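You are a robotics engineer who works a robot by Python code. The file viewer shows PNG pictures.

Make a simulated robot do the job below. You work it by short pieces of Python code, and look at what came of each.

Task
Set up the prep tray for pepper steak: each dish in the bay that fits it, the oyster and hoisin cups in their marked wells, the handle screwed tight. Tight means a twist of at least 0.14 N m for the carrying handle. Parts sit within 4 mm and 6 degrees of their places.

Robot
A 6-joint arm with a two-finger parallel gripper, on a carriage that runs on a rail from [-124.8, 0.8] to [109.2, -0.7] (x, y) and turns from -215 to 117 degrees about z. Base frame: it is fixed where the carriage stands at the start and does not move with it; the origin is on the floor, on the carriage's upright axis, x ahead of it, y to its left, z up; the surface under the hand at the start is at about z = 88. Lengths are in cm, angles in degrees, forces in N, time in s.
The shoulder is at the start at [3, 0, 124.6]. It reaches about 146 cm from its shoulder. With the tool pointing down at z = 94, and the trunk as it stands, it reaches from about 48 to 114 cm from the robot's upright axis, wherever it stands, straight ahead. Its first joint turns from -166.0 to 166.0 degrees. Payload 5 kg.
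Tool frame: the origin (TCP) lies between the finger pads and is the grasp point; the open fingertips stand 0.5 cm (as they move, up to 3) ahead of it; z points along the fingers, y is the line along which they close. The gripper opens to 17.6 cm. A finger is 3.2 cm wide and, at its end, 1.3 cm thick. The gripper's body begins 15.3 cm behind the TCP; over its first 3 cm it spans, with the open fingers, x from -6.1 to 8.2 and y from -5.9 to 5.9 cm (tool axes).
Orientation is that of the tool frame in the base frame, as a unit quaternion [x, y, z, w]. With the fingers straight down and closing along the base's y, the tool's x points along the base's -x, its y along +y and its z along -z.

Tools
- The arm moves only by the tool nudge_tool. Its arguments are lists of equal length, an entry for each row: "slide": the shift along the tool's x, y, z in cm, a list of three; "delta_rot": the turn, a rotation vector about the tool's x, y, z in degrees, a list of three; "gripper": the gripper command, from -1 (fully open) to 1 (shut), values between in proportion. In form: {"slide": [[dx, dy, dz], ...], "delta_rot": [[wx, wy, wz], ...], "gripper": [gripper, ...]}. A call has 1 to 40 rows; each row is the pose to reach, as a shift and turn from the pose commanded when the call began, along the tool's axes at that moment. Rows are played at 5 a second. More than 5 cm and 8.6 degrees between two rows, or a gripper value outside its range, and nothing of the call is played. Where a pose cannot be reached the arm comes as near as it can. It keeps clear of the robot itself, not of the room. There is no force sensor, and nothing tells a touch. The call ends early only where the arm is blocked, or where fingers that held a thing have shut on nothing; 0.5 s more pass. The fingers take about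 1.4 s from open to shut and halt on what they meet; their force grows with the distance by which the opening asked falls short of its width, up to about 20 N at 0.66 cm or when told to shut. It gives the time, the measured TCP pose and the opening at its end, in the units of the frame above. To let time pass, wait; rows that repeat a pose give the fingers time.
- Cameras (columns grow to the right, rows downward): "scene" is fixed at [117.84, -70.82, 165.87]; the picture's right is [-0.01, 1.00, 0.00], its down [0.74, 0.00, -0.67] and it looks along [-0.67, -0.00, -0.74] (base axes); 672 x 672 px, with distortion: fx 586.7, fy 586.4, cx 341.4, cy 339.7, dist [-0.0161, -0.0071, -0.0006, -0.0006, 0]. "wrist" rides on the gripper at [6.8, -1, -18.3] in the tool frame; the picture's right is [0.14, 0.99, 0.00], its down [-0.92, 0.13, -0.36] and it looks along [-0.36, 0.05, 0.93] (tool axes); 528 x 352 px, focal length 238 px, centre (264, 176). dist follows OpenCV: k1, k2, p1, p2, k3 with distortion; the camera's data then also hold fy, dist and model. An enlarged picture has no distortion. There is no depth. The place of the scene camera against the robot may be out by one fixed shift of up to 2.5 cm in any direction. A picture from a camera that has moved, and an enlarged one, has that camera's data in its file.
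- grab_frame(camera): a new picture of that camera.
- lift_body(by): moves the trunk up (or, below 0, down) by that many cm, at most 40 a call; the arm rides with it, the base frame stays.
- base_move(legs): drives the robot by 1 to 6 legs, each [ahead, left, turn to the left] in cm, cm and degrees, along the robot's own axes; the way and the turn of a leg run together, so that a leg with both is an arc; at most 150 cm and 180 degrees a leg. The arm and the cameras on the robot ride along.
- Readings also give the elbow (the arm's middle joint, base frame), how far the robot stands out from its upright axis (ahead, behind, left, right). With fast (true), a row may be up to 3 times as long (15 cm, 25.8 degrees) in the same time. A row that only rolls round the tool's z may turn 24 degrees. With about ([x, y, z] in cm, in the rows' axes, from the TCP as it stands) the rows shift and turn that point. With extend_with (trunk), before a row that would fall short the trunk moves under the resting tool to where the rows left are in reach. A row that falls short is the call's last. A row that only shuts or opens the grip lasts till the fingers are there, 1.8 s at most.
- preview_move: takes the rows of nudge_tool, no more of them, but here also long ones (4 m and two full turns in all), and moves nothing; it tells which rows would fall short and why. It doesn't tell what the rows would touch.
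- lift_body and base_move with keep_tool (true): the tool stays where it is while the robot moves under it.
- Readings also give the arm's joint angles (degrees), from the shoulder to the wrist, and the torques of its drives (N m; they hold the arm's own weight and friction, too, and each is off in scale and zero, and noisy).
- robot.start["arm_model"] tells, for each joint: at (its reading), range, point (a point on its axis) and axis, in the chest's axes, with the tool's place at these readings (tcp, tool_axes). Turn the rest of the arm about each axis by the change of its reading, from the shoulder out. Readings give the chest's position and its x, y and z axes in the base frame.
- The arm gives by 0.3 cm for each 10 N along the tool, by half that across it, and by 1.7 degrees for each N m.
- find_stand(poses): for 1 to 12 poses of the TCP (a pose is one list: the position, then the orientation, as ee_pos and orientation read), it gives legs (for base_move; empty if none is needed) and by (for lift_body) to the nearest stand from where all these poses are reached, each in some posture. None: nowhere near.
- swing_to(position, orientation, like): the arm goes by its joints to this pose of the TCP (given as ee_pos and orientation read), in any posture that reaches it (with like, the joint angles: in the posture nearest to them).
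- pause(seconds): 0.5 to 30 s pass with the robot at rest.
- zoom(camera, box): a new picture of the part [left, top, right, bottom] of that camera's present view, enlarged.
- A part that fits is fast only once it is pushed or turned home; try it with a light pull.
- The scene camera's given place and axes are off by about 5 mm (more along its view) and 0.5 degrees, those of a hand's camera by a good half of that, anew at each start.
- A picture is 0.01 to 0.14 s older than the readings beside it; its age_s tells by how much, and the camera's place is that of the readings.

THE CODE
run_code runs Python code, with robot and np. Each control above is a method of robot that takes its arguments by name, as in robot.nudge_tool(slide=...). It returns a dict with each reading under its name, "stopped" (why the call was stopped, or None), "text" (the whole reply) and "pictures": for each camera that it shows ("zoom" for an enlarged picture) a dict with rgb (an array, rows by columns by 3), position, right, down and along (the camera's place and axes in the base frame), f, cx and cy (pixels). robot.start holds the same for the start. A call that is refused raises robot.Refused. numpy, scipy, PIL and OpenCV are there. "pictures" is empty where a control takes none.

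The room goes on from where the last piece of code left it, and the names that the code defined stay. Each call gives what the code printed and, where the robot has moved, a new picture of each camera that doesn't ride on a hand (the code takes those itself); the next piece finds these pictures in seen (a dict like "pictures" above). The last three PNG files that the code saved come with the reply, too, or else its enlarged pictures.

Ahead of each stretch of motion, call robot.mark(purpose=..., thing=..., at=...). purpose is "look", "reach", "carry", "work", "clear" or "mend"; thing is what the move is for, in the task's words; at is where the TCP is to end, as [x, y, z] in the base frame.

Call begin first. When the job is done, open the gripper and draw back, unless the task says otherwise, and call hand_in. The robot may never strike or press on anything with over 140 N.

Request:
begin()

```text
The code runs in /workdir/runs/start0.
time_s: 0.0
ee_pos: [-6.52, -64.81, 112.5]
orientation: [0.0, 1.0, 0.0, 0.0]
opening: 17.6
joint angles: [98.4, 26.9, 0.0, 115.8, 0.0, 37.2, -98.4]
joint torques: [-0.94, -53.54, -0.55, -17.11, 0.2, -0.06, 0.1]
elbow: [-1.88, -32.92, 180.38]
trunk travel left (down, up): [-21.3, 13.7]
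robot x, y, heading: [0.11, -0.11, -0.1]
stands out: [132.3, 147.9, 34.0, 76.8]
chest position: [0.0, 0.0, 124.59]
chest axes: [[1.0, 0.0, 0.0], [0.0, 1.0, 0.0], [0.0, 0.0, 1.0]]
at 0 s; pictures: scene
```

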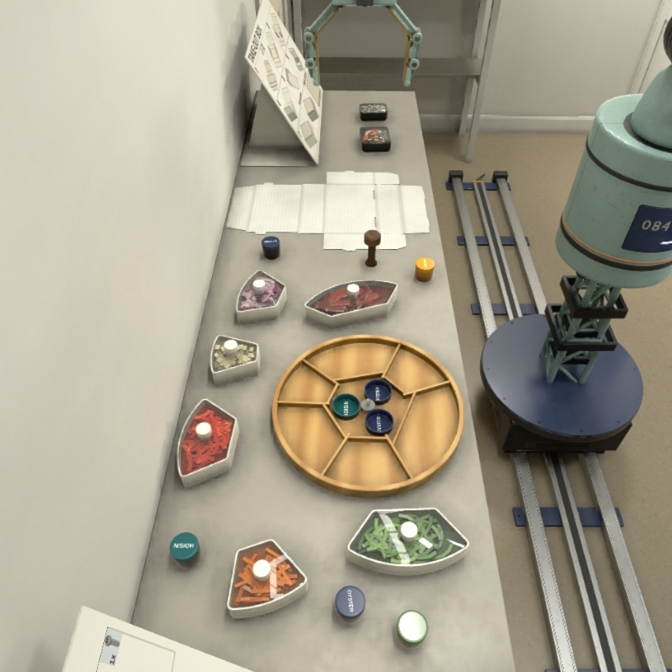

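```python
print(robot.start.keys())
for k,v in robot.start.items():
    if k!='pictures': print(k,v)
p=robot.start['pictures']['scene']
print({k:v for k,v in p.items() if k!='rgb'})
z=robot.zoom(camera='scene',box=[255,310,485,510])
z2=robot.zoom(camera='scene',box=[150,480,490,672])
z3=robot.zoom(camera='scene',box=[190,215,450,400])
```

```text
dict_keys(['stopped', 'text', 'time_s', 'ee_pos', 'orientation', 'opening', 'joint angles', 'joint torques', 'elbow', 'trunk travel left (down, up)', 'robot x, y, heading', 'stands out', 'chest position', 'chest axes', 'pictures', 'arm_model'])
stopped None
text time_s: 0.0
ee_pos: [-6.52, -64.81, 112.5]
orientation: [0.0, 1.0, 0.0, 0.0]
opening: 17.6
joint angles: [98.4, 26.9, 0.0, 115.8, 0.0, 37.2, -98.4]
joint torques: [-0.94, -53.54, -0.55, -17.11, 0.2, -0.06, 0.1]
elbow: [-1.88, -32.92, 180.38]
trunk travel left (down, up): [-21.3, 13.7]
robot x, y, heading: [0.11, -0.11, -0.1]
stands out: [132.3, 147.9, 34.0, 76.8]
chest position: [0.0, 0.0, 124.59]
chest axes: [[1.0, 0.0, 0.0], [0.0, 1.0, 0.0], [0.0, 0.0, 1.0]]
time_s 0.0
ee_pos [-6.52, -64.81, 112.5]
orientation [0.0, 1.0, 0.0, 0.0]
opening 17.6
joint angles [98.4, 26.9, 0.0, 115.8, 0.0, 37.2, -98.4]
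joint torques [-0.94, -53.54, -0.55, -17.11, 0.2, -0.06, 0.1]
elbow [-1.88, -32.92, 180.38]
trunk travel left (down, up) [-21.3, 13.7]
robot x, y, heading [0.11, -0.11, -0.1]
stands out [132.3, 147.9, 34.0, 76.8]
chest position [0.0, 0.0, 124.59]
chest axes [[1.0, 0.0, 0.0], [0.0, 1.0, 0.0], [0.0, 0.0, 1.0]]
arm_model {'at': [98.35, 26.94, 0.0, 115.84, -0.01, 37.22, -98.35], 'range': [[-164.0, 164.0], [-84.0, 118.0], [0.0, 0.0], [2.0, 147.0], [-164.0, 164.0], [-115.0, 115.0], [-172.0, 172.0]], 'point': [[3.0, 0.0, -17.8], [3.0, 0.0, 0.0], [1.72, -8.74, 17.37], [-1.86, -33.09, 55.87], [-3.7, -45.64, 46.61], [-6.51, -64.78, 21.13], [-6.51, -64.78, 14.13]], 'axis': [[0.0, 0.0, -1.0], [0.9894, -0.1453, 0.0], [0.0, 0.0, 0.0], [0.9894, -0.1453, 0.0], [-0.0879, -0.5984, -0.7963], [0.9894, -0.1452, -0.0001], [-0.0001, 0.0, -1.0]], 'slides': [False, False, False, False, False, False, False], 'tcp': [-6.52, -64.78, -12.17], 'tool_axes': [[-1.0, -0.0001, 0.0001], [-0.0001, 1.0, 0.0], [-0.0001, 0.0, -1.0]]}
{'position': array([117.84, -70.82, 165.87]), 'right': array([-0.0064,  1.    ,  0.    ]), 'down': array([ 0.7384,  0.0047, -0.6743]), 'along': array([-0.6743, -0.0043, -0.7385]), 'f': 586.7, 'cx': 341.4, 'cy': 339.7, 'fy': 586.4, 'dist': array([-0.0161, -0.0071, -0.0006, -0.0006,  0.    ]), 'model': 'radial', 'age_s': 0.048}
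at 0 s; pictures: 002_zoom.png, 003_zoom.png, 004_zoom.png
```

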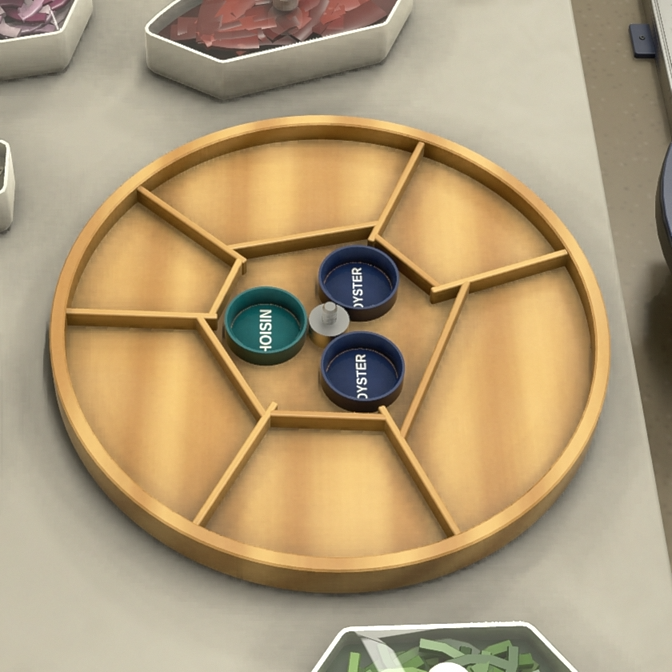

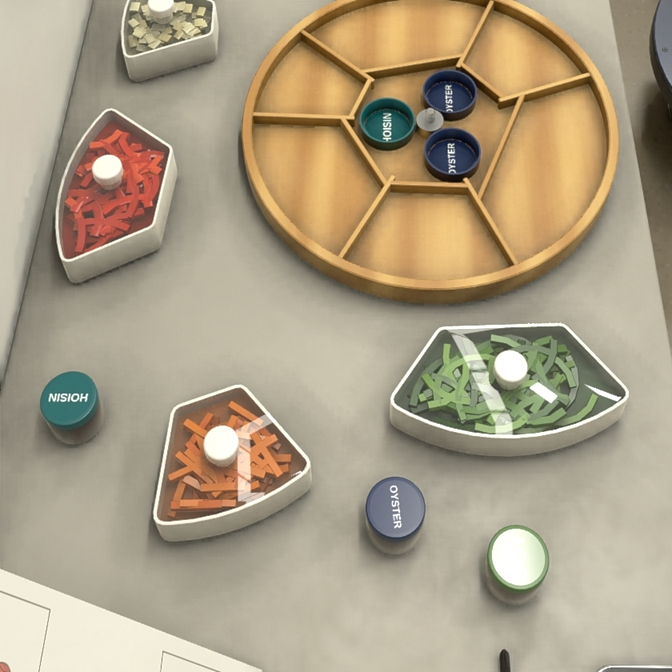

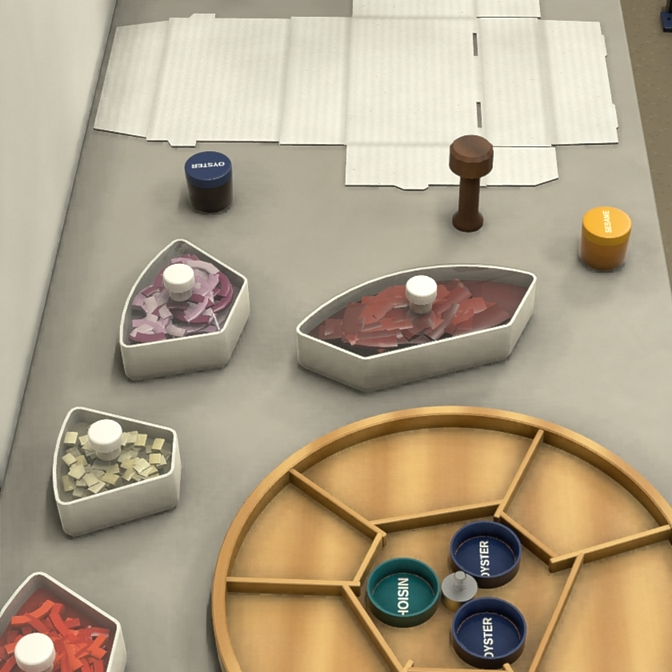

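```python
z=robot.zoom(camera='scene',box=[50,560,270,672])
z2=robot.zoom(camera='scene',box=[220,0,440,180])
z3=robot.zoom(camera='scene',box=[370,590,450,670])
print({k:v for k,v in z3['pictures']['zoom'].items() if k!='rgb'}, z3['pictures']['zoom']['rgb'].shape)
print(z3['text'])
```

```text
{'position': array([117.84, -70.82, 165.87]), 'right': array([-0.0064,  1.    ,  0.    ]), 'down': array([ 0.7384,  0.0047, -0.6743]), 'along': array([-0.6743, -0.0043, -0.7385]), 'f': 4828.9, 'cx': -233.5, 'cy': -2069.8, 'age_s': 0.048} (672, 672, 3)
8.23 times; it has an f, cx and cy of its own
at 0 s; pictures: 005_zoom.png, 006_zoom.png, 007_zoom.png
```

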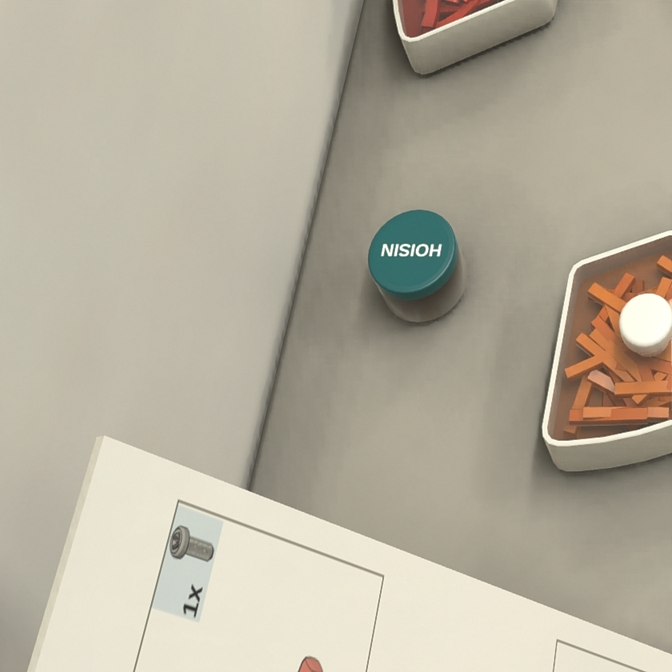

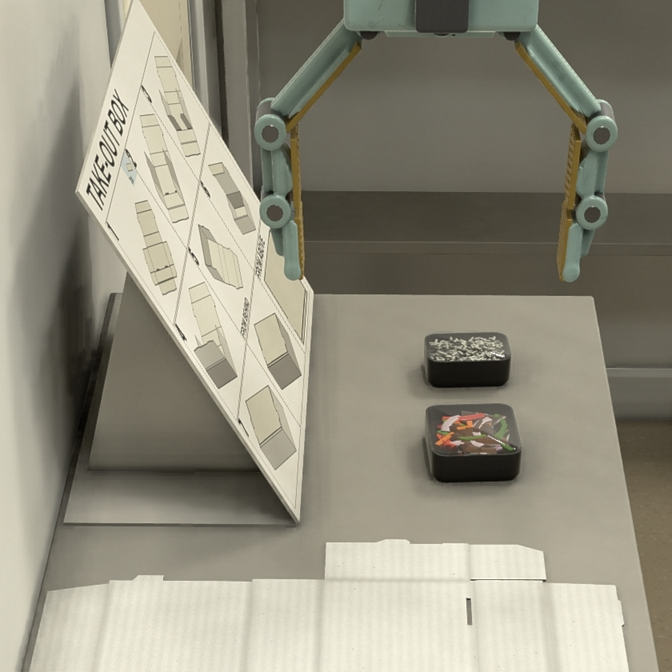

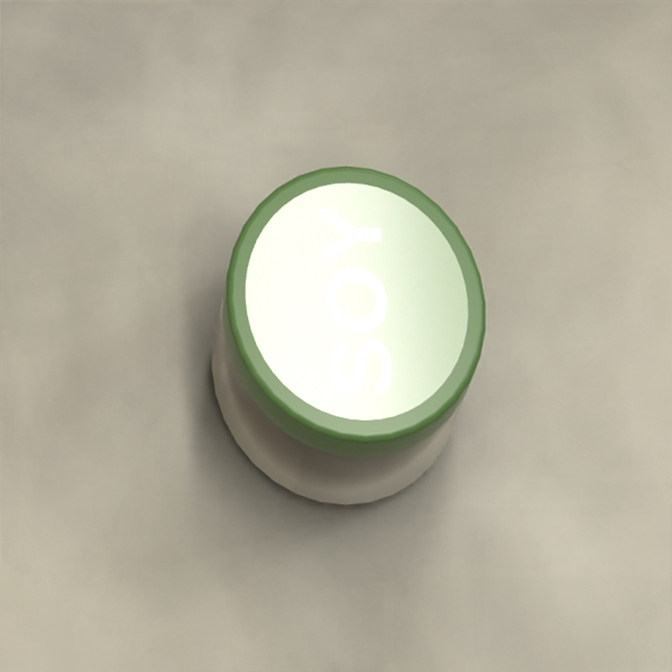

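```python
from PIL import Image
w=robot.grab_frame(camera='wrist')
print(w['text'])
print({k:v for k,v in w['pictures']['wrist'].items() if k!='rgb'})
Image.fromarray(w['pictures']['wrist']['rgb']).save('w0.png')
z=robot.zoom(camera='scene',box=[340,215,410,285]); Image.fromarray(z['pictures']['zoom']['rgb']).save('h.png')
z=robot.zoom(camera='scene',box=[320,360,410,450]); Image.fromarray(z['pictures']['zoom']['rgb']).save('s.png')
```

```text
taken
{'position': array([-13.28, -65.81, 130.51]), 'right': array([-1.384e-01,  9.904e-01, -8.000e-04]), 'down': array([0.9231, 0.1293, 0.3622]), 'along': array([ 0.3588,  0.0494, -0.9321]), 'f': 238.3, 'cx': 264.0, 'cy': 176.0, 'age_s': 0.03}
at 0 s; pictures: w0.png, h.png, s.png
```

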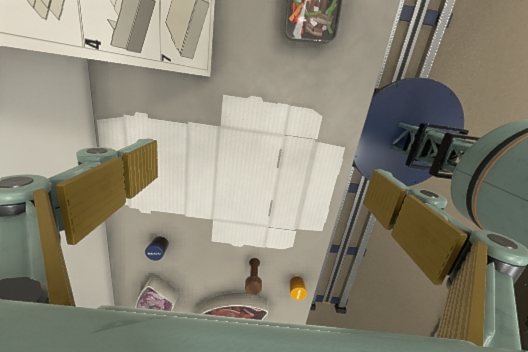

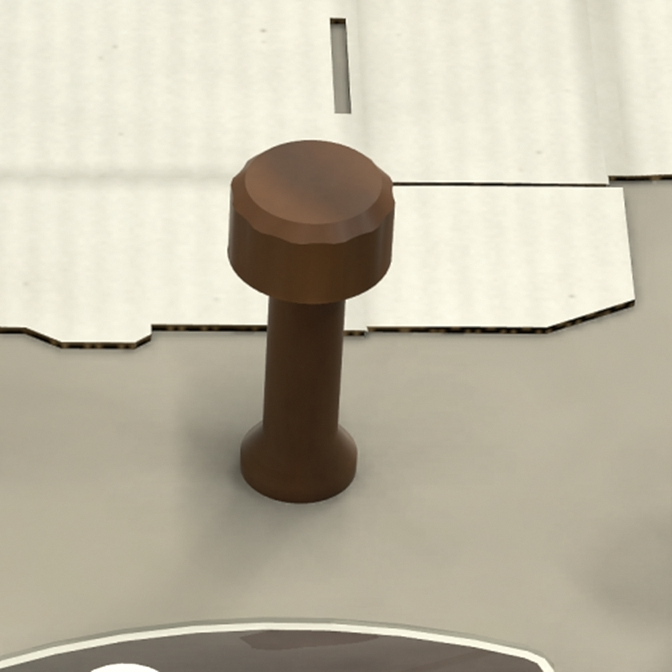

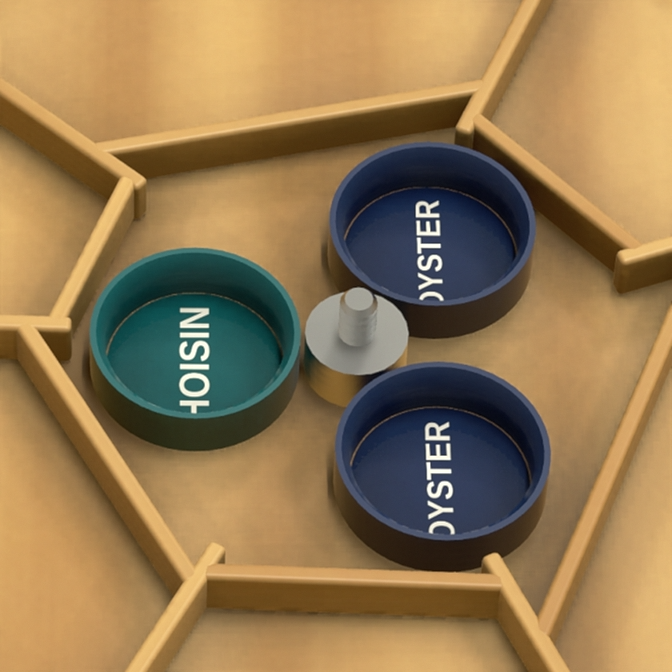

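```python
import cv2, pickle
from scipy.spatial.transform import Rotation as Rot
from scipy.optimize import least_squares
def ray(p,u,v):
    u=np.asarray(u,float); v=np.asarray(v,float)
    x=(u-p['cx'])/p['f']; y=(v-p['cy'])/p.get('fy',p['f'])
    if 'dist' in p and p['dist'] is not None:
        K=np.array([[p['f'],0,p['cx']],[0,p['fy'],p['cy']],[0,0,1]])
        q=cv2.undistortPoints(np.stack([u,v],-1).reshape(-1,1,2),K,np.array(p['dist'])).reshape(u.shape+(2,))
        x,y=q[...,0],q[...,1]
    return x[...,None]*p['right']+y[...,None]*p['down']+p['along']
def hit(p,u,v,z):
    d=ray(p,u,v); t=(z-p['position'][2])/d[...,2]
    return p['position']+d*t[...,None]
def proj(p,P):
    d=np.asarray(P,float)-p['position']
    zc=d@p['along']; x=d@p['right']/zc; y=d@p['down']/zc
    if 'dist' in p and p['dist'] is not None:
        k1,k2,p1,p2,k3=p['dist']; r2=x*x+y*y; s=1+k1*r2+k2*r2*r2+k3*r2**3
        x,y=x*s+2*p1*x*y+p2*(r2+2*x*x), y*s+p1*(r2+2*y*y)+2*p2*x*y
    return np.stack([x*p['f']+p['cx'],y*p.get('fy',p['f'])+p['cy']],-1)
def tri(obs):
    A=np.zeros((3,3));b=np.zeros(3);L=[]
    for p,u,v in obs:
        d=ray(p,u,v);d=d/np.linalg.norm(d);M=np.eye(3)-np.outer(d,d);A+=M;b+=M@p['position'];L.append((M,p['position']))
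    X=np.linalg.solve(A,b)
    return X,[np.linalg.norm(M@(X-c)) for M,c in L]
def zm(cam,box,name=None):
    z=robot.zoom(camera=cam,box=[float(b) for b in box])['pictures']['zoom']
    if name: Image.fromarray(z['rgb']).save(name)
    return z
def save(a,name): Image.fromarray(a).save(name)
np.set_printoptions(precision=2,suppress=True,linewidth=150)
S0=robot.start['pictures']['scene']
W0=w['pictures']['wrist']
def tiles(box,size=112,step=96):
    T=[]
    for top in np.arange(box[1],box[3]-16,step):
        for left in np.arange(box[0],box[2]-16,step):
            l=min(left,672-size);t=min(top,672-size)
            T.append(zm('scene',[l,t,l+size,t+size]))
    return T
T0=tiles([150,160,490,672])
print(len(T0))
def ortho(T,x0,x1,y0,y1,z,s=20):
    # rows along +x, columns along +y  (as seen from above)
    xs=x0+np.arange(int((x1-x0)*s))/s; ys=y0+np.arange(int((y1-y0)*s))/s
    X,Y=np.meshgrid(xs,ys,indexing='ij');P=np.stack([X,Y,np.full_like(X,z)],-1)
    out=np.zeros(X.shape+(3,),np.uint8);best=np.zeros(X.shape)
    for p in T:
        uv=proj(p,P).astype(np.float32);h,w_=p['rgb'].shape[:2]
        m=np.minimum(np.minimum(uv[...,0],w_-1-uv[...,0]),np.minimum(uv[...,1],h-1-uv[...,1]))
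        if m.max()<=0: continue
        im=cv2.remap(p['rgb'],uv[...,0],uv[...,1],cv2.INTER_LINEAR)
        k=m>best;out[k]=im[k];best[k]=m[k]
    return out
save(ortho(T0,5,105,-105,-45,92.5,12),'o.png')
for n,(u,v) in dict(handle=(371.5,262),tray=(368,410),edge1=(480,520),edge2=(416,92),wall=(160,520),wall2=(243,160)).items(): print(n,hit(S0,u,v,88))
```

```text
24
handle [ 25.17 -65.25  88.  ]
tray [ 62.15 -66.86  88.  ]
edge1 [ 80.99 -51.55  88.  ]
edge2 [-52.03 -49.95  88.  ]
wall [ 81.28 -96.56  88.  ]
wall2 [-13.96 -96.26  88.  ]
at 0 s; pictures: o.png
```

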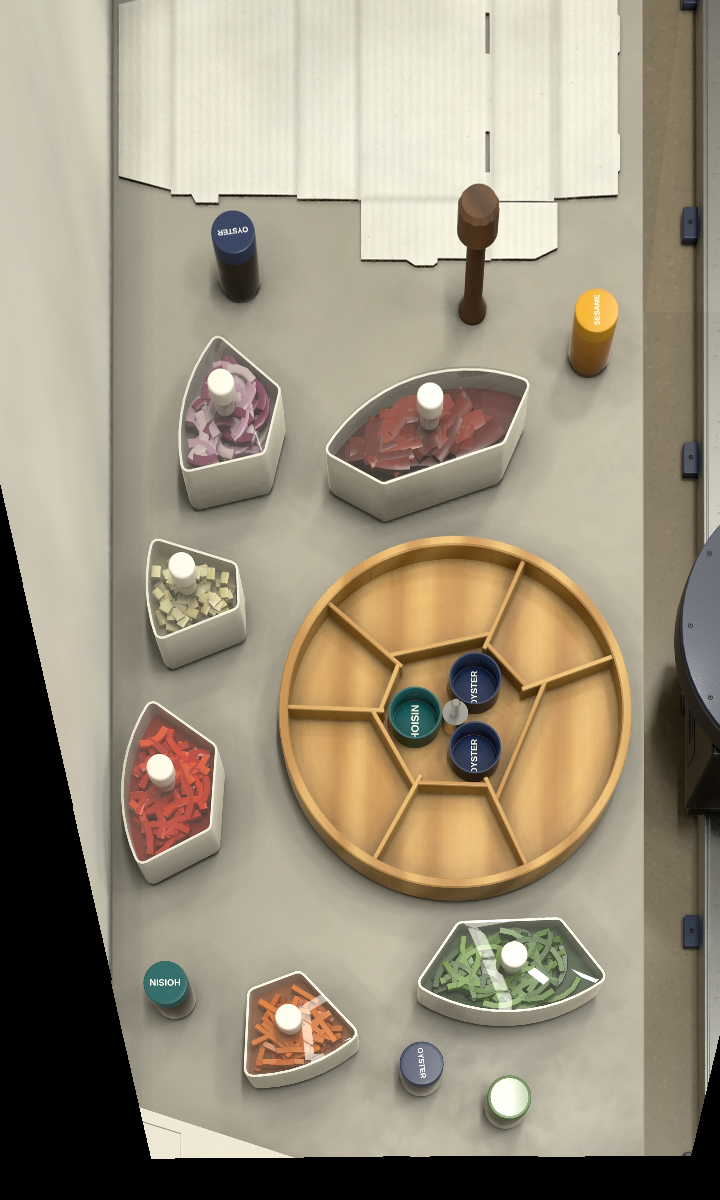

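```python
WT0=[]
for top in range(0,352-20,66):
    for left in range(60,400,66):
        t=min(top,352-88)
        WT0.append(zm('wrist',[left,t,left+88,t+88]))
print(WT0[0]['rgb'].shape, WT0[0]['f'])
a=ortho(WT0,-20,45,-105,-45,88,12); b=ortho(T0,-20,45,-105,-45,88,12)
save(np.hstack([a,b]),'o.png')
zm('wrist',[0,0,200,200],'wall.png')
zm('scene',[200,0,330,130],'wall2.png')
```

```text
(352, 528, 3) 953.1
at 0 s; pictures: o.png, wall.png, wall2.png
```

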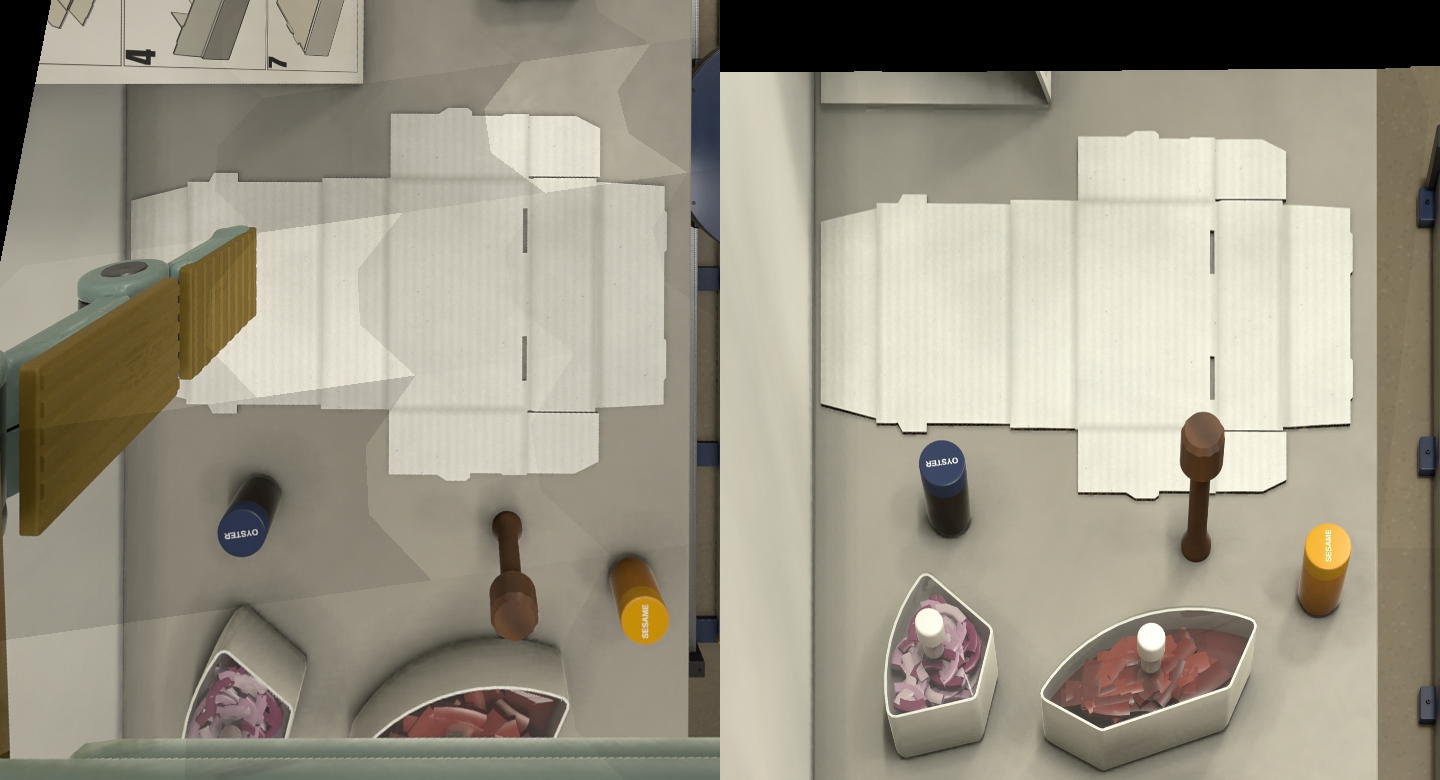

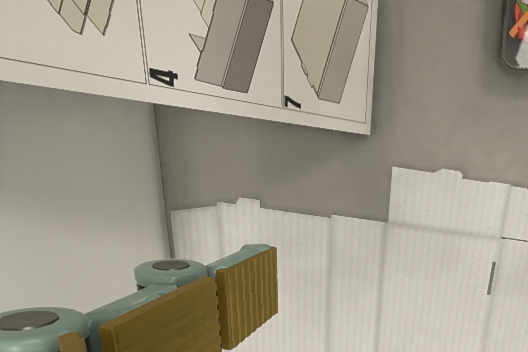

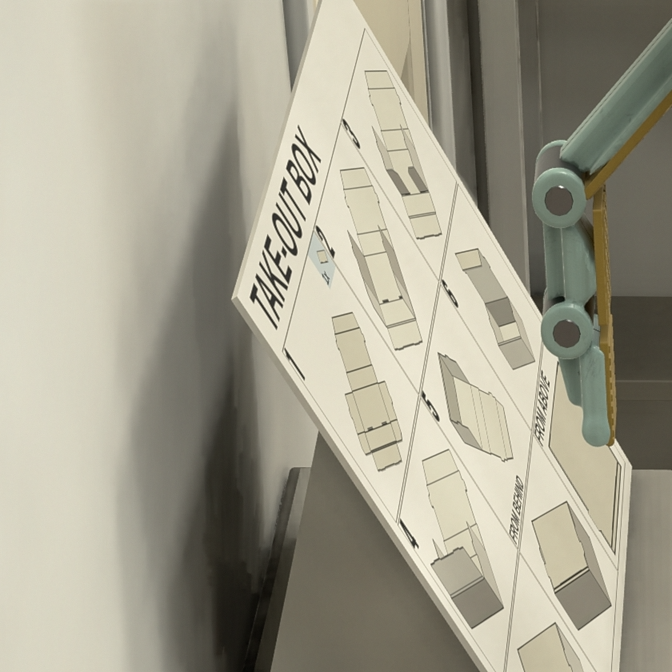

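```python
TG0=[zm('scene',[290,0,402,112]),zm('scene',[330,0,442,112])]
R0=robot.start
robot.mark(purpose='reach',thing='beef dish',at=[41.5,-65.1,112.5])
r=robot.base_move(legs=[[48,0,0]])
print(r['text'])
R1=r
W1=robot.grab_frame(camera='wrist')['pictures']['wrist']
print({k:v for k,v in W1.items() if k!='rgb'})
save(cv2.resize(W1['rgb'],None,fx=2,fy=2,interpolation=cv2.INTER_CUBIC),'w1.png')
```

```text
time_s: 3.2
ee_pos: [41.62, -65.23, 112.39]
orientation: [-0.001, 1.0, 0.0, 0.0]
opening: 17.6
joint angles: [98.3, 26.9, 0.0, 115.8, -0.1, 37.2, -98.3]
joint torques: [-1.3, -52.99, -0.2, -15.63, -0.11, -0.2, 0.17]
elbow: [46.15, -33.07, 180.13]
trunk travel left (down, up): [-21.3, 13.7]
robot x, y, heading: [48.17, -0.39, 0.1]
stands out: [84.3, 195.9, 34.0, 76.8]
chest position: [47.88, -0.42, 124.55]
chest axes: [[1.0, 0.0019, 0.0], [-0.0019, 1.0, -0.0001], [0.0, 0.0001, 1.0]]
{'position': array([ 34.76, -66.13, 130.68]), 'right': array([-0.14,  0.99, -0.  ]), 'down': array([0.92, 0.13, 0.36]), 'along': array([ 0.36,  0.05, -0.93]), 'f': 238.3, 'cx': 264.0, 'cy': 176.0, 'age_s': 0.053}
at 3 s; pictures: scene, w1.png
```

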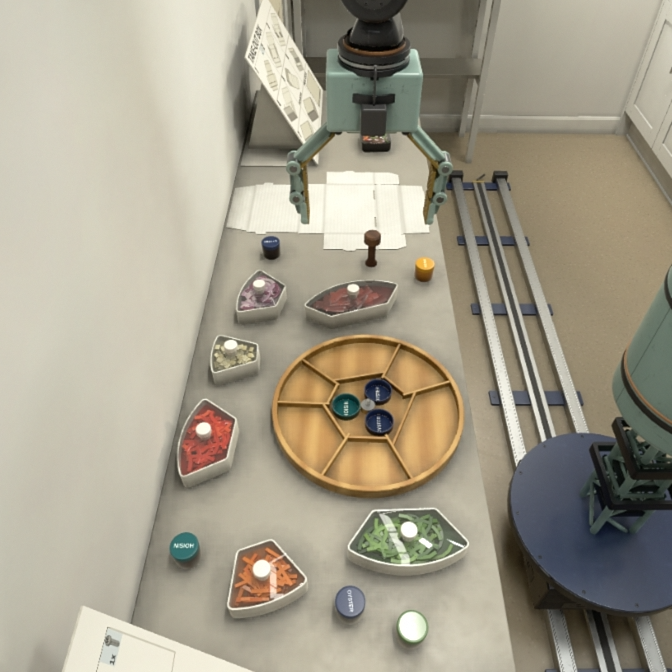

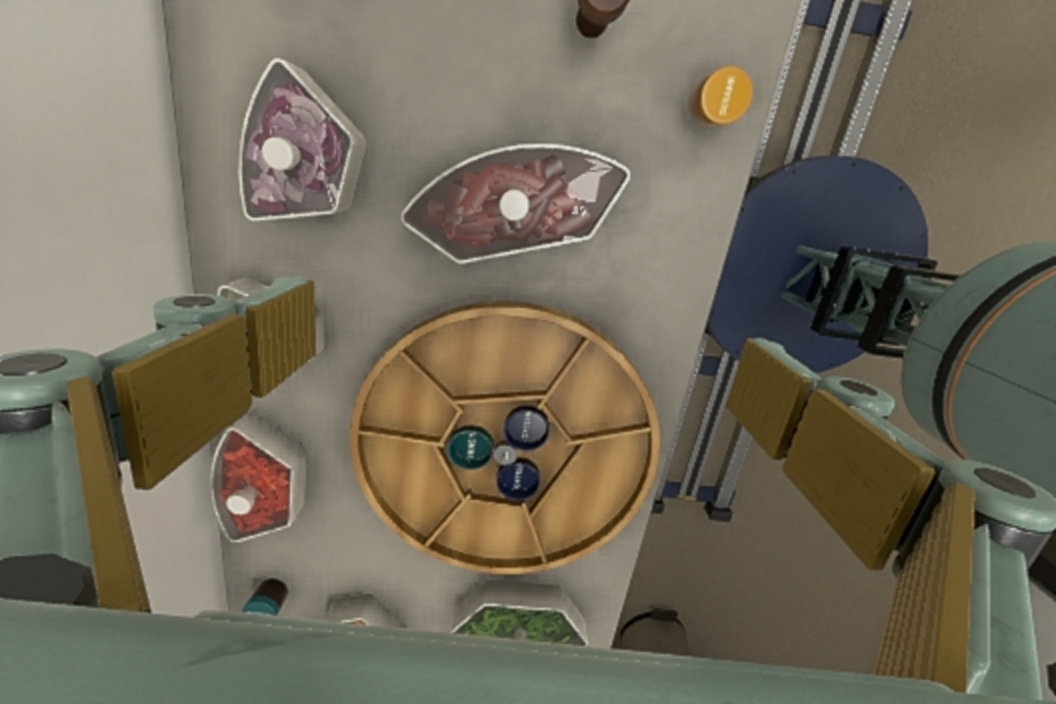

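```python
np.set_printoptions(precision=3,suppress=True,linewidth=150)
def wtiles(box,h=60):
    w_=h*1.5;T=[]
    for top in np.arange(box[1],box[3]-h*0.15,h*0.85):
        for left in np.arange(box[0],box[2]-w_*0.1,w_*0.9):
            l=min(left,528-w_);t=min(top,352-h)
            T.append(zm('wrist',[l,t,l+w_,t+h]))
    return T
WT1=wtiles([90,0,400,330])
print(len(WT1),WT1[0]['position'],WT1[-1]['position'],W1['position'],WT1[0]['along'],W1['along'],WT1[0]['f'])
print({k:v for k,v in R1.items() if k not in('pictures','text')})
a=ortho(WT1,45,78,-81,-48,90.5,28); b=ortho(T0,46,79,-83.5,-50.5,90.5,28)
save(a,'a.png');save(b,'b.png')
TG1=[zm('scene',[270,125,382,237]),zm('scene',[360,125,472,237])]
G1=zm('scene',[270,30,470,230],'g.png')
```

```text
28 [ 34.76 -66.13 130.68] [ 34.76 -66.13 130.68] [ 34.76 -66.13 130.68] [ 0.359  0.05  -0.932] [ 0.359  0.05  -0.932] 1397.8
{'stopped': None, 'time_s': 3.2, 'ee_pos': [41.62, -65.23, 112.39], 'orientation': [-0.001, 1.0, 0.0, 0.0], 'opening': 17.6, 'joint angles': [98.3, 26.9, 0.0, 115.8, -0.1, 37.2, -98.3], 'joint torques': [-1.3, -52.99, -0.2, -15.63, -0.11, -0.2, 0.17], 'elbow': [46.15, -33.07, 180.13], 'trunk travel left (down, up)': [-21.3, 13.7], 'robot x, y, heading': [48.17, -0.39, 0.1], 'stands out': [84.3, 195.9, 34.0, 76.8], 'chest position': [47.88, -0.42, 124.55], 'chest axes': [[1.0, 0.0019, 0.0], [-0.0019, 1.0, -0.0001], [0.0, 0.0001, 1.0]]}
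at 3 s; pictures: a.png, b.png, g.png
```

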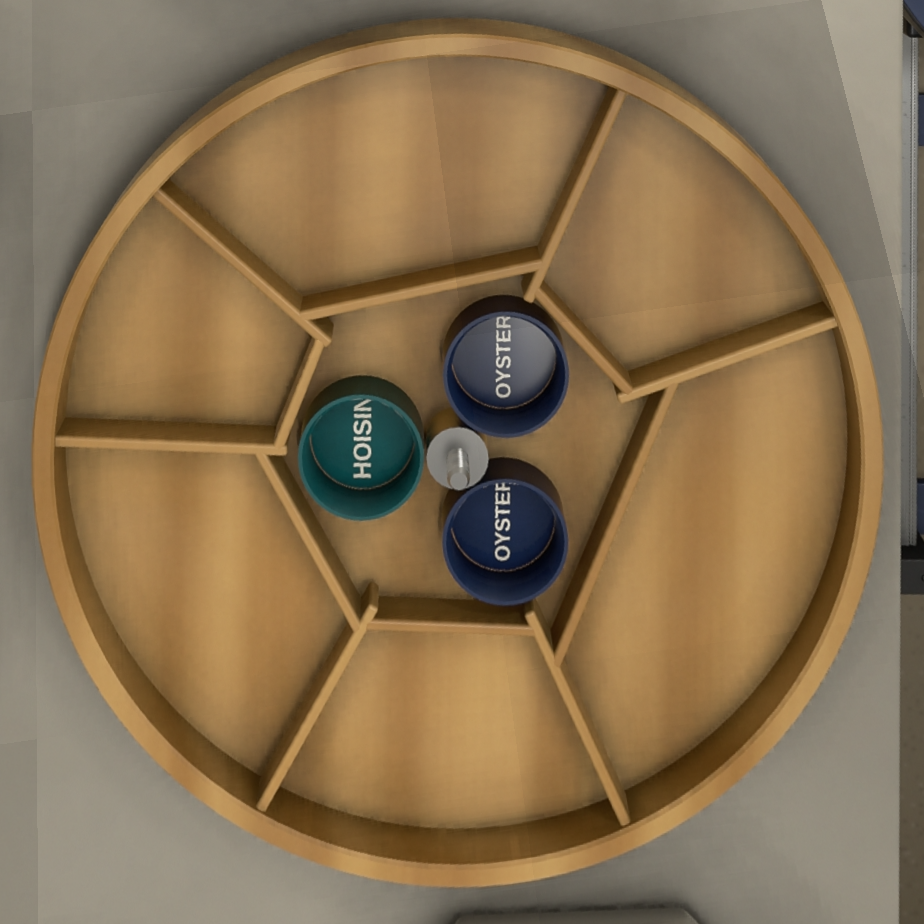

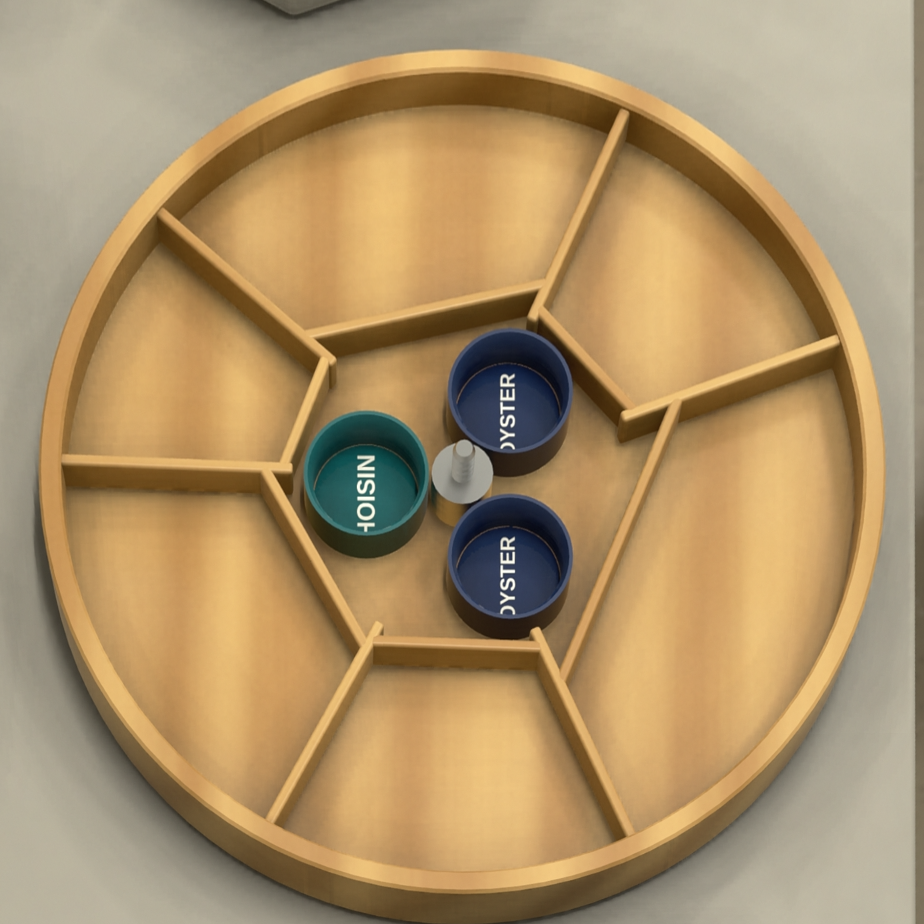

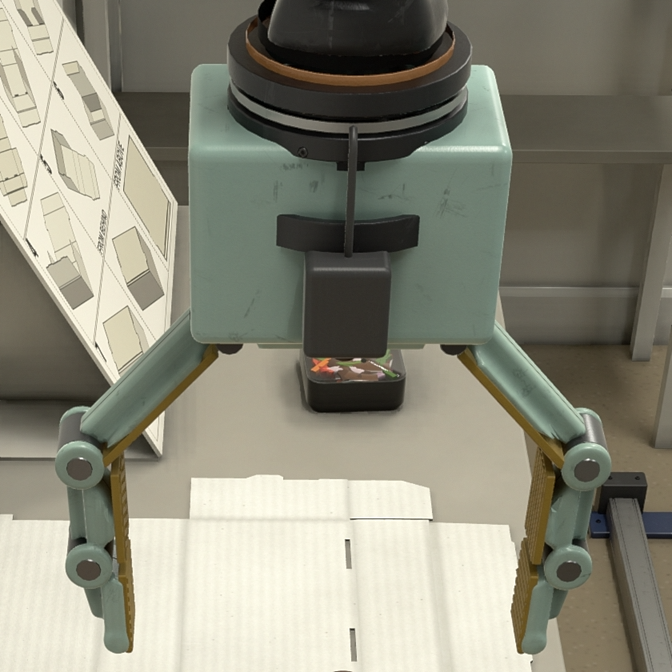

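```python
a=ortho(WT1,18,52,-94,-48,92.5,24); b=ortho(T0,18,52,-96,-50,92.5,24); c=ortho(WT0,8,42,-94,-48,92.5,24)
save(a,'a.png');save(b,'b.png');save(c,'c.png')
```

```text
at 3 s; pictures: a.png, b.png, c.png
```

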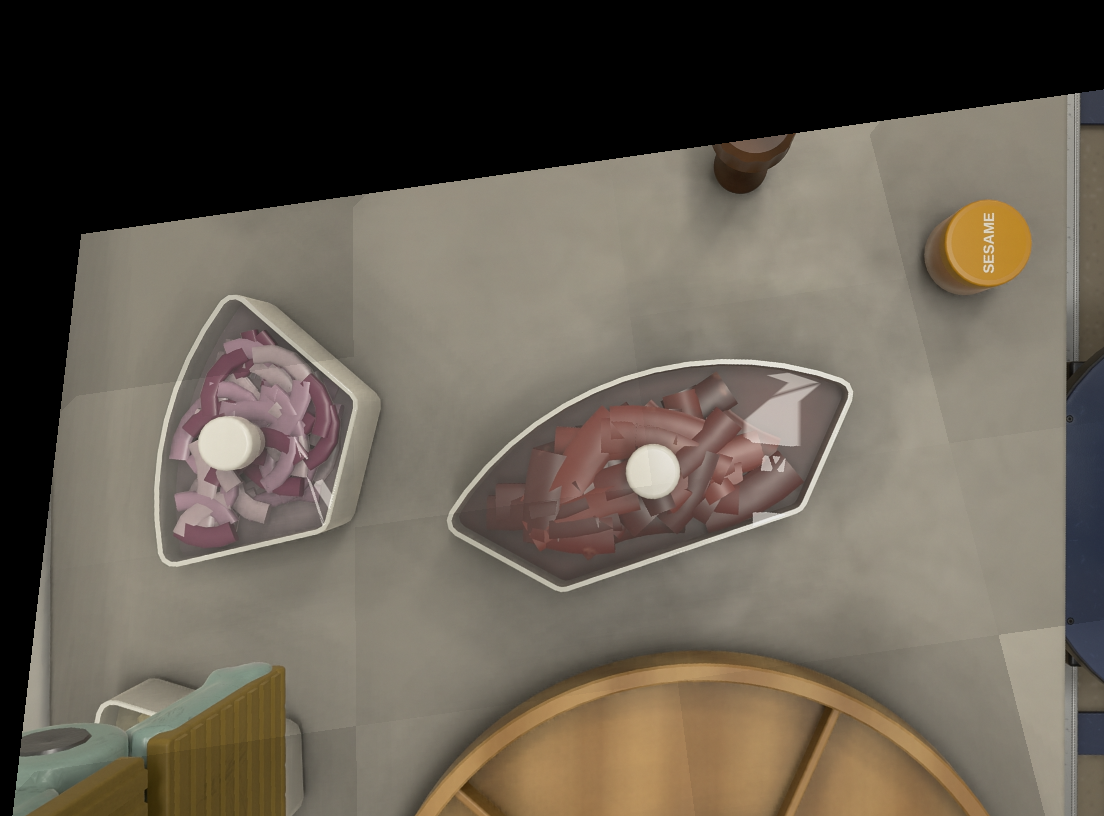

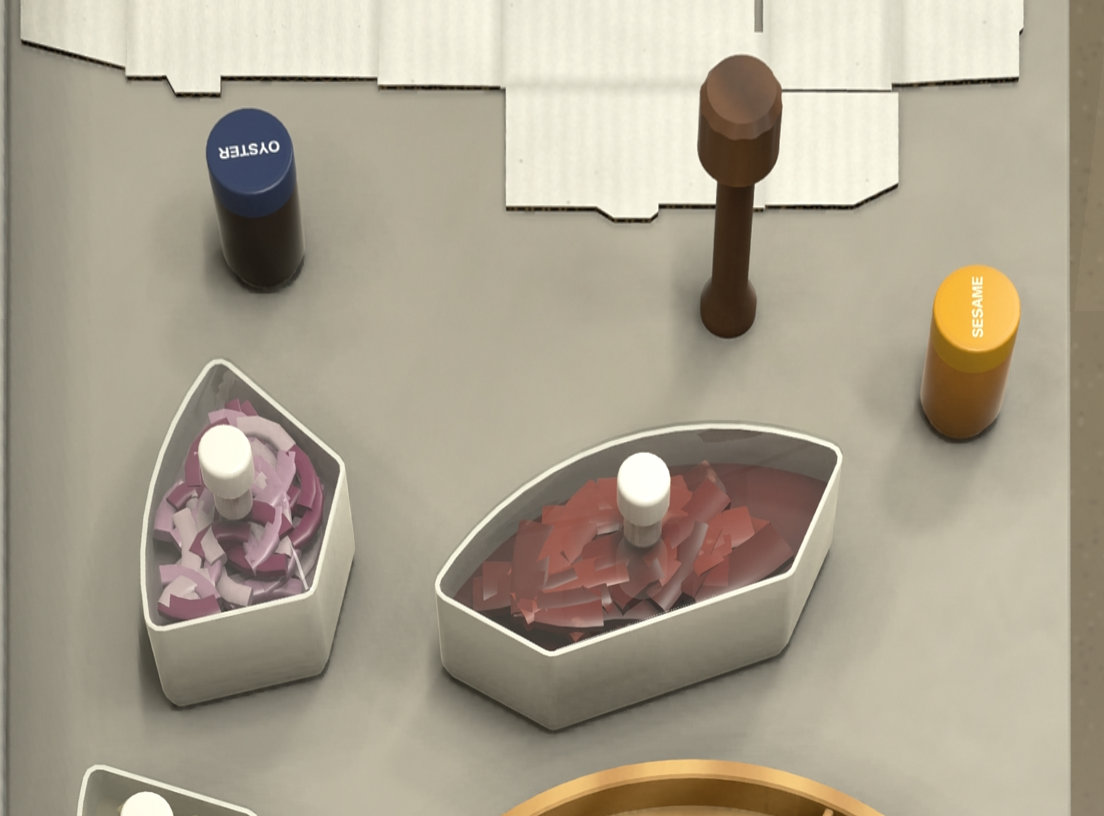

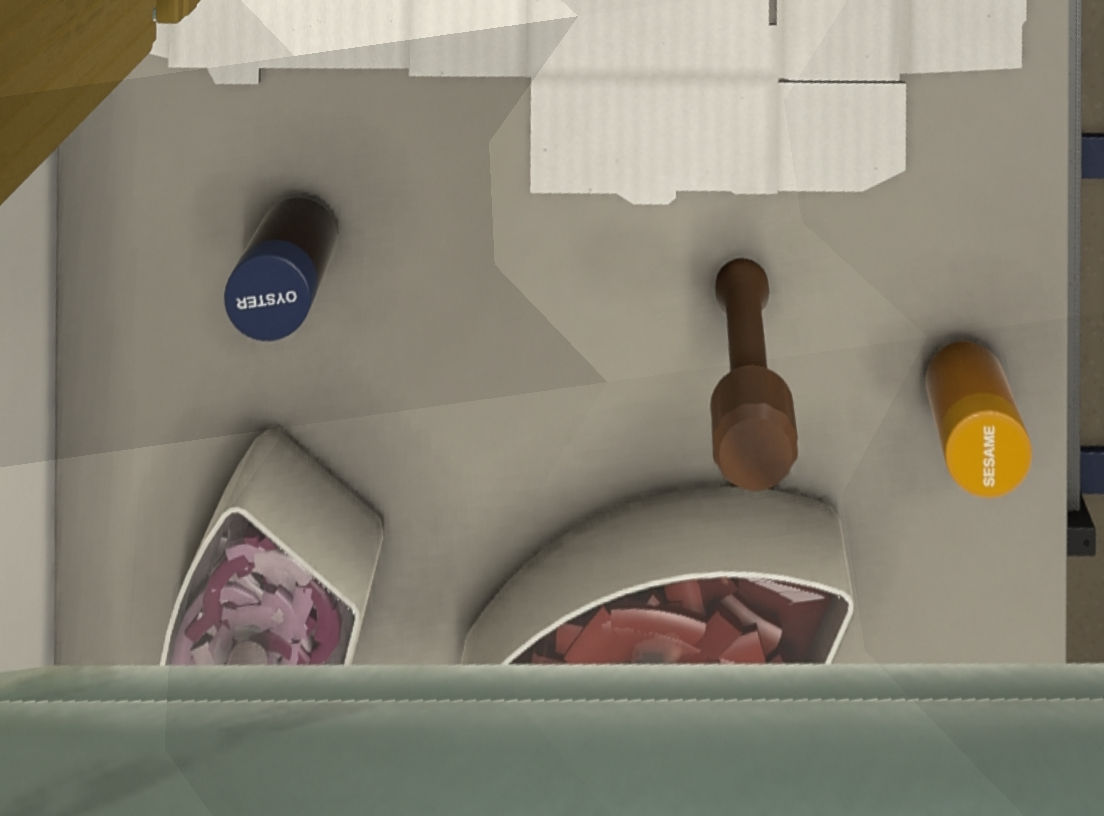

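```python
save(np.hstack([TG1[0]['rgb'],TG1[1]['rgb']]),'a.png')
save(np.hstack([TG0[0]['rgb'],TG0[1]['rgb']]),'b.png')
FL=[zm('wrist',[0,120,180,240]),zm('wrist',[348,160,528,280])]
FL2=[zm('wrist',[70,130,175,200]),zm('wrist',[355,160,460,230])]
save(np.vstack([np.hstack([FL[0]['rgb'],FL[1]['rgb']]),np.hstack([FL2[0]['rgb'],FL2[1]['rgb']])]),'c.png')
```

```text
at 3 s; pictures: a.png, b.png, c.png
```

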